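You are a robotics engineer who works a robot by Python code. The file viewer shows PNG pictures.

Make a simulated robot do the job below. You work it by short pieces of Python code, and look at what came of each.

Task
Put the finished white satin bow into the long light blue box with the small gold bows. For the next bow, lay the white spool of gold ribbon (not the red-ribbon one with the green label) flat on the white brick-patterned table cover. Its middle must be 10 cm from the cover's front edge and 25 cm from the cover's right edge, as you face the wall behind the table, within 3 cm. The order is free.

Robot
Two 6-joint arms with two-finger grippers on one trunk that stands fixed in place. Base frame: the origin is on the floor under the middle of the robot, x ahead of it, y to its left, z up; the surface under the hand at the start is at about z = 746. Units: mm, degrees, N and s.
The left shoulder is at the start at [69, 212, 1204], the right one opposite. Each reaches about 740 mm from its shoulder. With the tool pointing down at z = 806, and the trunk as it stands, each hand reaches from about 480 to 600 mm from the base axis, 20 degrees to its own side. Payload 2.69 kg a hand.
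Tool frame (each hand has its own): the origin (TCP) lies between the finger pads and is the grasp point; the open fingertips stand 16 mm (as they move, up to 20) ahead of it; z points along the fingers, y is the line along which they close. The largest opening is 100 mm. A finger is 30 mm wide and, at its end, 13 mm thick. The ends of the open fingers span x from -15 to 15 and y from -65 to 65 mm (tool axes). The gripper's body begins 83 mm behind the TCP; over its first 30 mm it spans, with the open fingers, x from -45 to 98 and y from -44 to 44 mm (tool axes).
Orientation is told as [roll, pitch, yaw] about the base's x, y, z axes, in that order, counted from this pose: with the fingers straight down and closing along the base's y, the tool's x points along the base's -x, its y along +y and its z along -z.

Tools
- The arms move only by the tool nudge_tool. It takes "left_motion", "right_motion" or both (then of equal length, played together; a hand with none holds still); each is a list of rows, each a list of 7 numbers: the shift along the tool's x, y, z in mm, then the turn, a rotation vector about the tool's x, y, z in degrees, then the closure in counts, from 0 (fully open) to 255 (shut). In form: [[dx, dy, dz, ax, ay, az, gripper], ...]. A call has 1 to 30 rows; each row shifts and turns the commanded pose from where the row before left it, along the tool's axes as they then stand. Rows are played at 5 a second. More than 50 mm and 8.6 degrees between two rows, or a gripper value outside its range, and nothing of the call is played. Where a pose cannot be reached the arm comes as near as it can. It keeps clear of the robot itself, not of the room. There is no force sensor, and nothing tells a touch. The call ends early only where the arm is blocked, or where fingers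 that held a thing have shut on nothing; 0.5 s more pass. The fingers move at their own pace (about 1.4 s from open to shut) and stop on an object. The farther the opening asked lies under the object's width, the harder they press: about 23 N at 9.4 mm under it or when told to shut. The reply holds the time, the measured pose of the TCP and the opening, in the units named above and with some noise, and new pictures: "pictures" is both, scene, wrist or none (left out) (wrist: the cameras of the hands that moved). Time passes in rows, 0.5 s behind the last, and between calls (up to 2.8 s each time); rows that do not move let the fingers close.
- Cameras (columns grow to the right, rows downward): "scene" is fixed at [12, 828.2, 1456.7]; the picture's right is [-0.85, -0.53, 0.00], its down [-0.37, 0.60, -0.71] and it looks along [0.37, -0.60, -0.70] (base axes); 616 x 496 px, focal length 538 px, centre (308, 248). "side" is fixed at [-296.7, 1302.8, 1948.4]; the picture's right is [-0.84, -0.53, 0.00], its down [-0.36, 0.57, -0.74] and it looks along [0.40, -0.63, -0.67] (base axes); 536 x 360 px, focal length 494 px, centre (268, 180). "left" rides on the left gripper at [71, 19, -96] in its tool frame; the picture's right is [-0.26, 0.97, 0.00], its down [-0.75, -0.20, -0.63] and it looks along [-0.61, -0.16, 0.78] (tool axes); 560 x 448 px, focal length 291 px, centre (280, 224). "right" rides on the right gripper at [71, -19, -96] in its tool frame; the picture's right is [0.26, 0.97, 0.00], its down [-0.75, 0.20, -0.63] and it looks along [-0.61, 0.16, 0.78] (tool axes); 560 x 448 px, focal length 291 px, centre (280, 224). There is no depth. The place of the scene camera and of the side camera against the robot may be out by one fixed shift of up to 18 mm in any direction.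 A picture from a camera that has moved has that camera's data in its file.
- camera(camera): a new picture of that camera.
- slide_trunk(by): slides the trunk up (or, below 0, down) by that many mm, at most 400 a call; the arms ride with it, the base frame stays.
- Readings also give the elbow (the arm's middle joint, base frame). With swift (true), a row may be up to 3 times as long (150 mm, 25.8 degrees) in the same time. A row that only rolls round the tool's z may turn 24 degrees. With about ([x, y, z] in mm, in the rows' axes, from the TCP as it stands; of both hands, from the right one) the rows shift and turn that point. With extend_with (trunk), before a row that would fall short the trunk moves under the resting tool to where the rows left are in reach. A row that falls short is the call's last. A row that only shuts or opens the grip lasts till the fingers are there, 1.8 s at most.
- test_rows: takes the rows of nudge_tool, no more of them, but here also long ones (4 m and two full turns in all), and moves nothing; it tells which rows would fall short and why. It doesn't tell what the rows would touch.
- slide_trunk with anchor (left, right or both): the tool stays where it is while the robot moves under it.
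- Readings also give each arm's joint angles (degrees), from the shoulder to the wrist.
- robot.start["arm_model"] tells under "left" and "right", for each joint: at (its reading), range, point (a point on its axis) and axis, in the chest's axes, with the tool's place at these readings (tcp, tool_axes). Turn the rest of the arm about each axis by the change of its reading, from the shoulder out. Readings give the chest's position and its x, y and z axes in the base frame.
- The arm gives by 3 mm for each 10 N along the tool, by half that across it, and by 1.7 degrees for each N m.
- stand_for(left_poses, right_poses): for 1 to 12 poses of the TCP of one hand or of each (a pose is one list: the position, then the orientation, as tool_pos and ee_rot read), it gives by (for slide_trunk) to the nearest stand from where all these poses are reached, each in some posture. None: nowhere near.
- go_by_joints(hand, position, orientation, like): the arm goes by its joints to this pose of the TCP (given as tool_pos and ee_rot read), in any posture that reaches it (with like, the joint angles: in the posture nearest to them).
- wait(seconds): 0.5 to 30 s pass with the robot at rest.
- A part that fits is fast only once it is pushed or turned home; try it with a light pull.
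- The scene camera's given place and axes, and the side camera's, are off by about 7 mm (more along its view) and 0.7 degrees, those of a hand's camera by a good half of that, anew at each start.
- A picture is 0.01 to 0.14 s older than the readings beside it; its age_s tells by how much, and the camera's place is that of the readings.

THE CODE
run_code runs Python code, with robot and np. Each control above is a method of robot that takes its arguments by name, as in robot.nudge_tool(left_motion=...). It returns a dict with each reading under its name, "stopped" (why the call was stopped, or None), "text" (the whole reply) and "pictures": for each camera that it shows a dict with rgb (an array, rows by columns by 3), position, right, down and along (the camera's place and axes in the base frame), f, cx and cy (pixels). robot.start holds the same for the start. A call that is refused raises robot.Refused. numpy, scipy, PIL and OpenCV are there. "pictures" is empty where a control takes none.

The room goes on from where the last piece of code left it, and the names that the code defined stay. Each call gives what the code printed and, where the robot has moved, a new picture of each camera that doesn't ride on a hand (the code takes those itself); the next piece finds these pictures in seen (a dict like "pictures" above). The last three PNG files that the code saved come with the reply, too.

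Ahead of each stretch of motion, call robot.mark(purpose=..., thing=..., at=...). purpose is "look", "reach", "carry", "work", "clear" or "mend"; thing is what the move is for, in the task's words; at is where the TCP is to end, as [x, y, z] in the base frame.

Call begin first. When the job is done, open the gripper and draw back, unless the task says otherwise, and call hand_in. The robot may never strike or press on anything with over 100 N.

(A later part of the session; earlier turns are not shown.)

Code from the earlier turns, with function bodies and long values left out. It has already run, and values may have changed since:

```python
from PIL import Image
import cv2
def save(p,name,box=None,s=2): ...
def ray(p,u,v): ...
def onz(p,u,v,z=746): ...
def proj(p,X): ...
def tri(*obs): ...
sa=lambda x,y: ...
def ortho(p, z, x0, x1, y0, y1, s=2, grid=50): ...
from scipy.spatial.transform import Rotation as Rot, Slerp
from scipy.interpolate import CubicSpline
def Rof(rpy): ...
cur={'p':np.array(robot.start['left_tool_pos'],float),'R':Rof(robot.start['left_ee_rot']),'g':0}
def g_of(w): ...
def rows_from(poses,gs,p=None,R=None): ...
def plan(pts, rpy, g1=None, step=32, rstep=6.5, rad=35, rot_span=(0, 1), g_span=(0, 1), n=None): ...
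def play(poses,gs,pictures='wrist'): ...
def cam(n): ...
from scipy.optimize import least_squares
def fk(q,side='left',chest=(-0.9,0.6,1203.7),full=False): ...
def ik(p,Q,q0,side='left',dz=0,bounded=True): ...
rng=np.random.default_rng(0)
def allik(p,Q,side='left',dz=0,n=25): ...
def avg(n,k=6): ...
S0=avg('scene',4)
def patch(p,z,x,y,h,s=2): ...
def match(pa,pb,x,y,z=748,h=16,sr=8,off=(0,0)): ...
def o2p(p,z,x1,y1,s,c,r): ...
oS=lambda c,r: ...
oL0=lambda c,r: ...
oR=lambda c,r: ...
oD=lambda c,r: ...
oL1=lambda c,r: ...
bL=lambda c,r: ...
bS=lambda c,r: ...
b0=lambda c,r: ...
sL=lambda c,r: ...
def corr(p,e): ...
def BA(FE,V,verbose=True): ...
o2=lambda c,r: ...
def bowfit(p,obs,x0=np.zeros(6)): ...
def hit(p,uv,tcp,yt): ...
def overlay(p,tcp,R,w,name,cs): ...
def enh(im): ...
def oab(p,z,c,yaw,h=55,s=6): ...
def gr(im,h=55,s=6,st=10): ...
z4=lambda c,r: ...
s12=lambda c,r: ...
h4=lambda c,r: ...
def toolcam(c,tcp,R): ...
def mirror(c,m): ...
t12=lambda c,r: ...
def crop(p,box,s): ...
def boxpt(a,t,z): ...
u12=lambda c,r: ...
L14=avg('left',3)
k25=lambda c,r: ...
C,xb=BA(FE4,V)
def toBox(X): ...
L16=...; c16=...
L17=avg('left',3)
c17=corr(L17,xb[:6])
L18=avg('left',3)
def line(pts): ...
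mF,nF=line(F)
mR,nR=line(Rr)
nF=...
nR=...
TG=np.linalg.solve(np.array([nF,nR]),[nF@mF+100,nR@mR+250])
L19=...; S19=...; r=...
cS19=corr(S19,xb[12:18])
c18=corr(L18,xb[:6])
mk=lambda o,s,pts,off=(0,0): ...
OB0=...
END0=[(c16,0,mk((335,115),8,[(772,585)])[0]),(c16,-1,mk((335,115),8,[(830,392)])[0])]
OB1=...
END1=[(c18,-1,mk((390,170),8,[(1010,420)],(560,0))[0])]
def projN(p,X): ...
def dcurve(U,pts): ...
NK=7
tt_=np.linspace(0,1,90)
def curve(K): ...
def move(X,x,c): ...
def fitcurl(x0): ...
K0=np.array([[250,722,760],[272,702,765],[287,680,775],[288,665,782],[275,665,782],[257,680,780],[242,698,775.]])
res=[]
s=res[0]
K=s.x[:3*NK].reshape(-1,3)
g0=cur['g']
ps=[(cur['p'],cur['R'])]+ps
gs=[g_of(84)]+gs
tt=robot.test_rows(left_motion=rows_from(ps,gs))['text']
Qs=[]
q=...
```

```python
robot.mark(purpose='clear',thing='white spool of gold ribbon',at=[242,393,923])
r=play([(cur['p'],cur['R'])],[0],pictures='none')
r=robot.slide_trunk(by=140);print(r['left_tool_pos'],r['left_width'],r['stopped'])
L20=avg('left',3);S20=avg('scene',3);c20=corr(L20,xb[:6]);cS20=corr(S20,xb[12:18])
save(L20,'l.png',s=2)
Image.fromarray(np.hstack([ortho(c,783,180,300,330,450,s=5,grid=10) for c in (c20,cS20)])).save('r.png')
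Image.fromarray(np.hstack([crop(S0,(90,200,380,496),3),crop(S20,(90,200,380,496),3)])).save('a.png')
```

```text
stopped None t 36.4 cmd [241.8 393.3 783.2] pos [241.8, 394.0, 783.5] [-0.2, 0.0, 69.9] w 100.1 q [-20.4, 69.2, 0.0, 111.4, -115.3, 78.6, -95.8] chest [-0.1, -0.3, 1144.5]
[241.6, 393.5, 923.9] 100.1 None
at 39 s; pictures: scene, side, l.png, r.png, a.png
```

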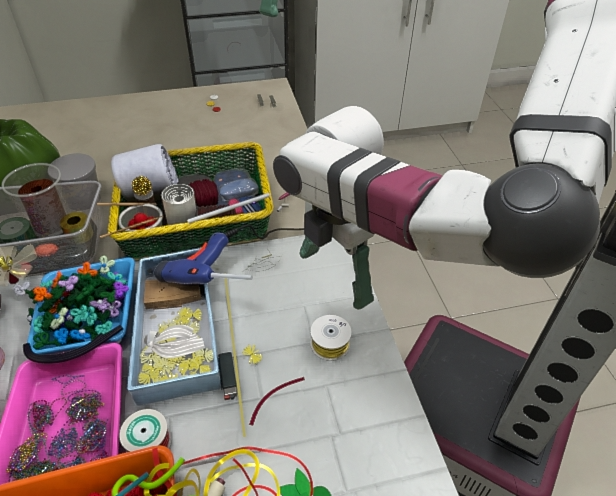

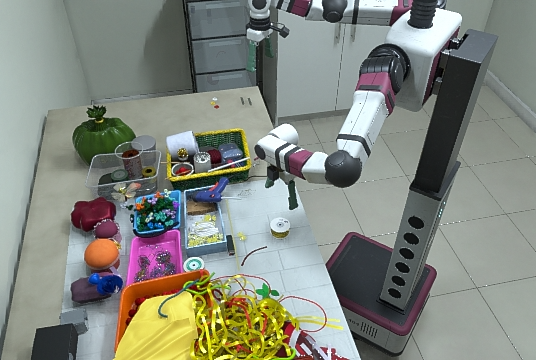

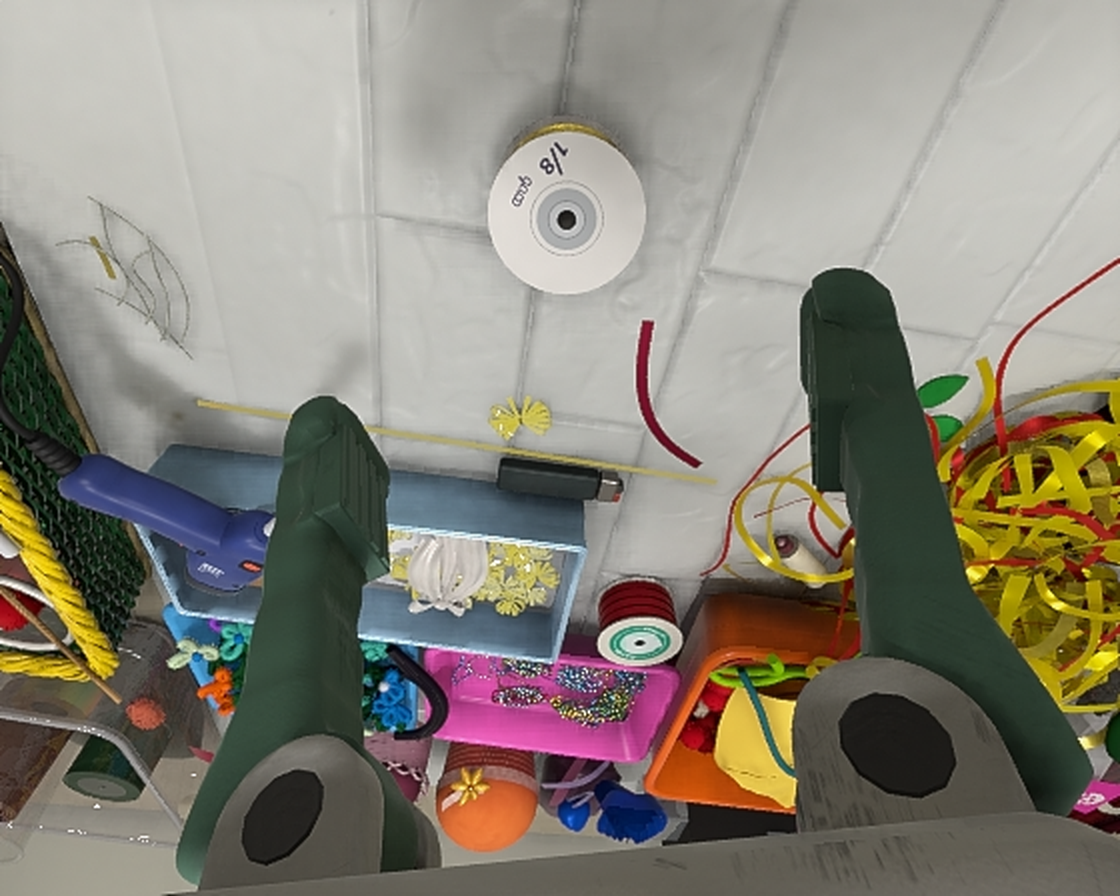

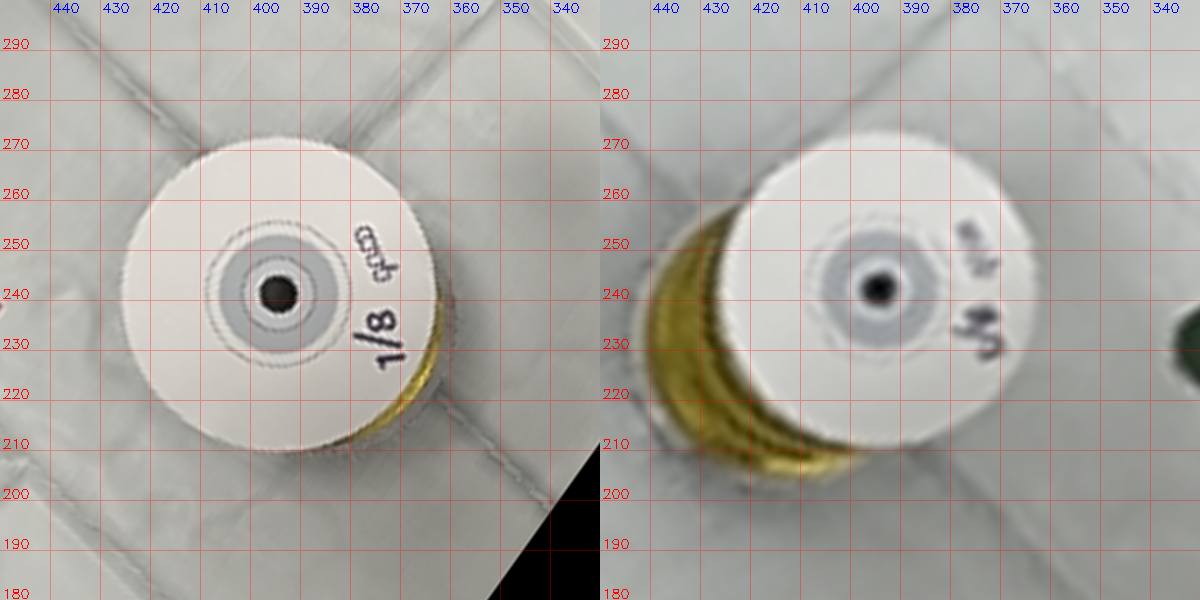

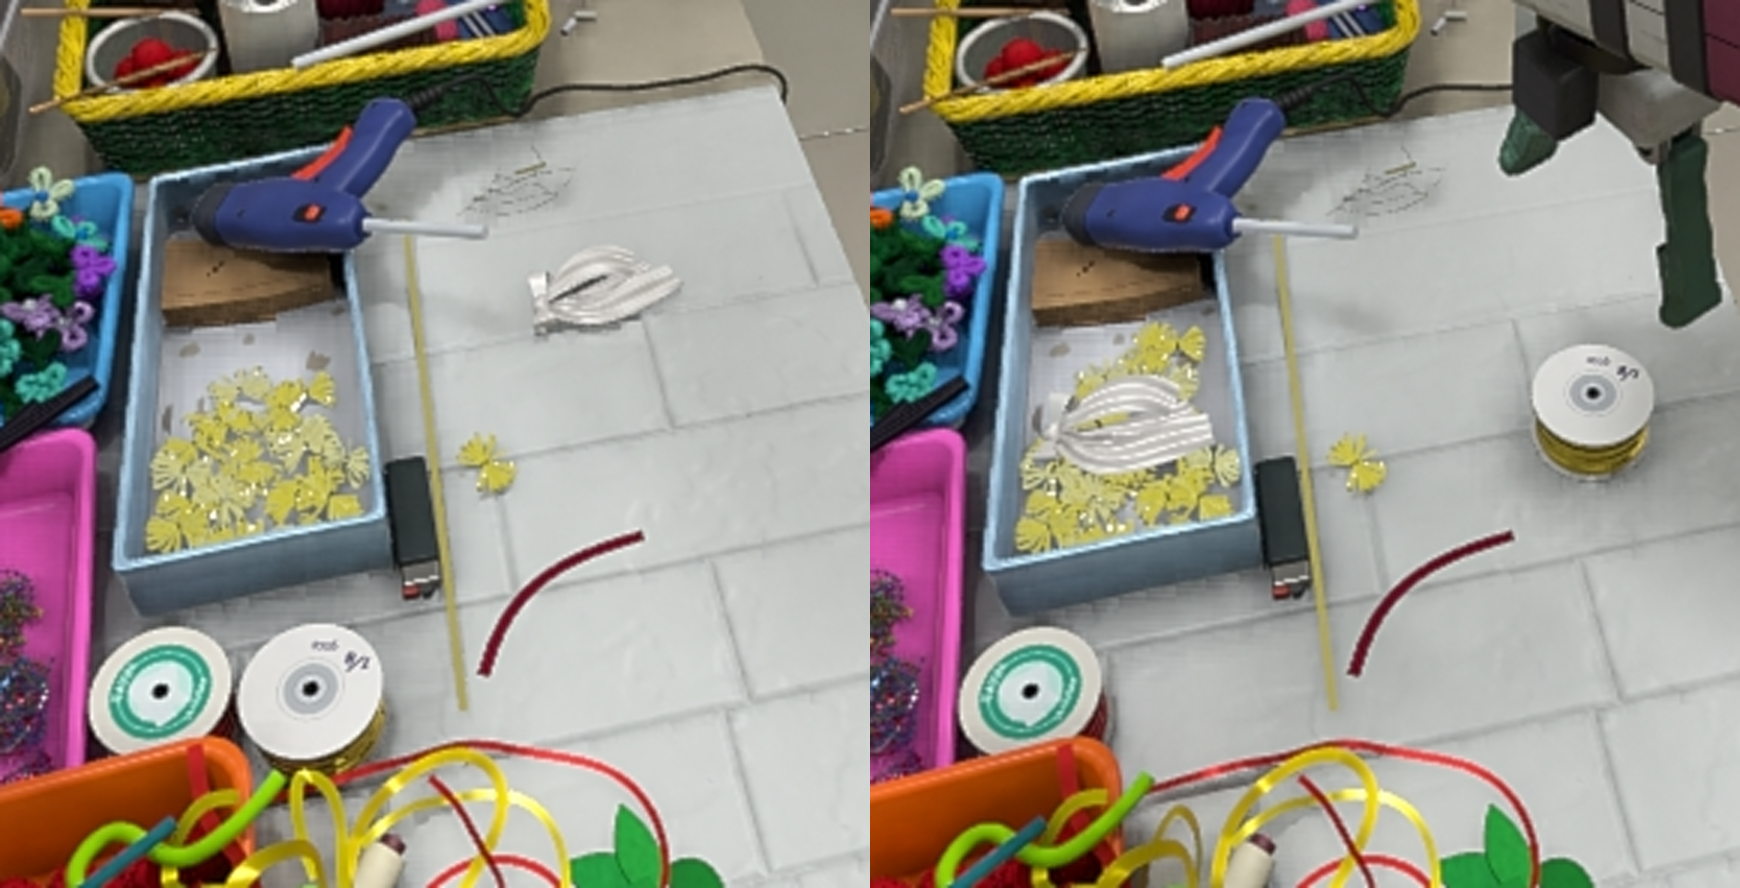

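```python
X=np.array([241.7,394.3]);print('front',(X-mF)@nF,'right',(X-mR)@nR)
L20=avg('left',8);c20=corr(L20,xb[:6])
im=np.ascontiguousarray(crop(L20,(335,230,445,345),9));im2=im.copy()
Xc=curve(K);Yc=move(Xc,s.x[3*NK:],Xc.mean(0))
for W,col in ((Xc,(0,0,255)),(Yc,(255,0,255))):
    cv2.polylines(im2,[np.int32((projN(c20,W)-[335,230])*9)],False,col,1)
Image.fromarray(np.hstack([im,im2])).save('a.png')
```

```text
front 100.65542519880209 right 250.7678612970674
at 39 s; pictures: a.png
```

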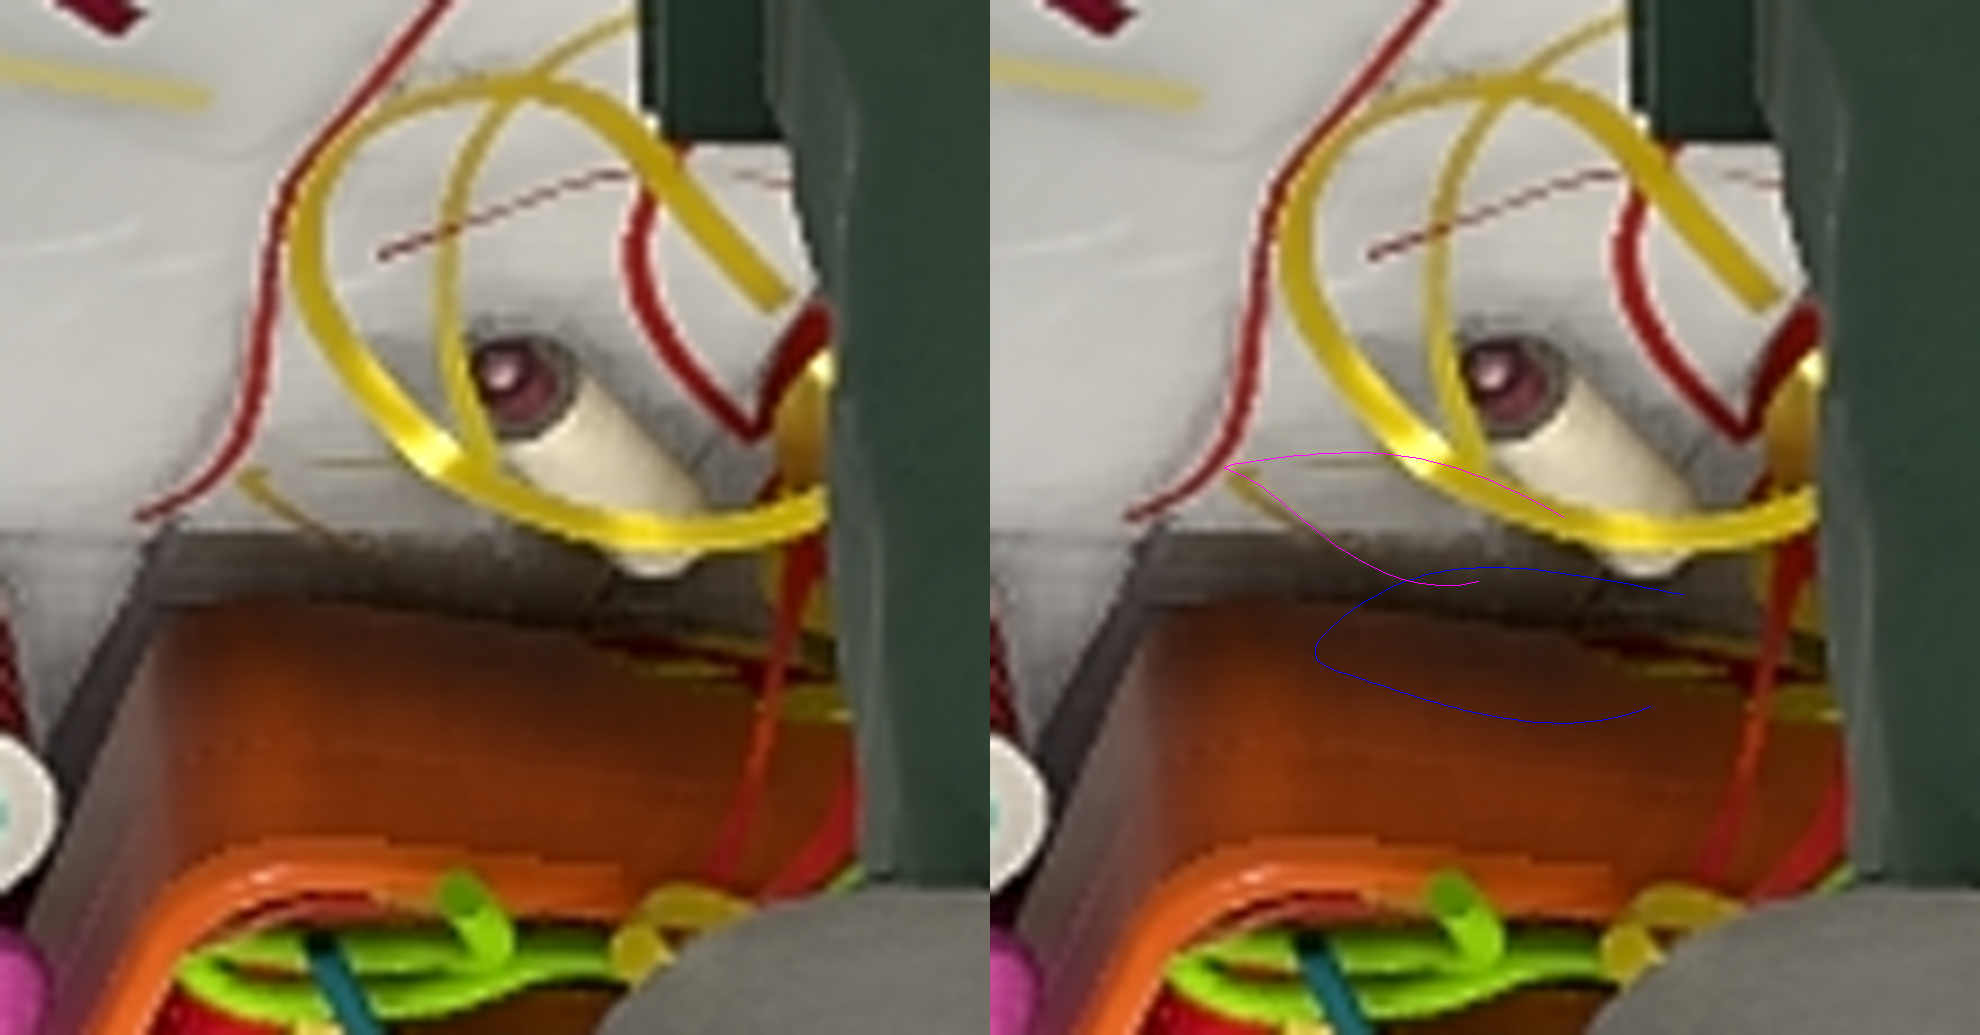

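Request:
hand_in()

```text
Handed in.
```

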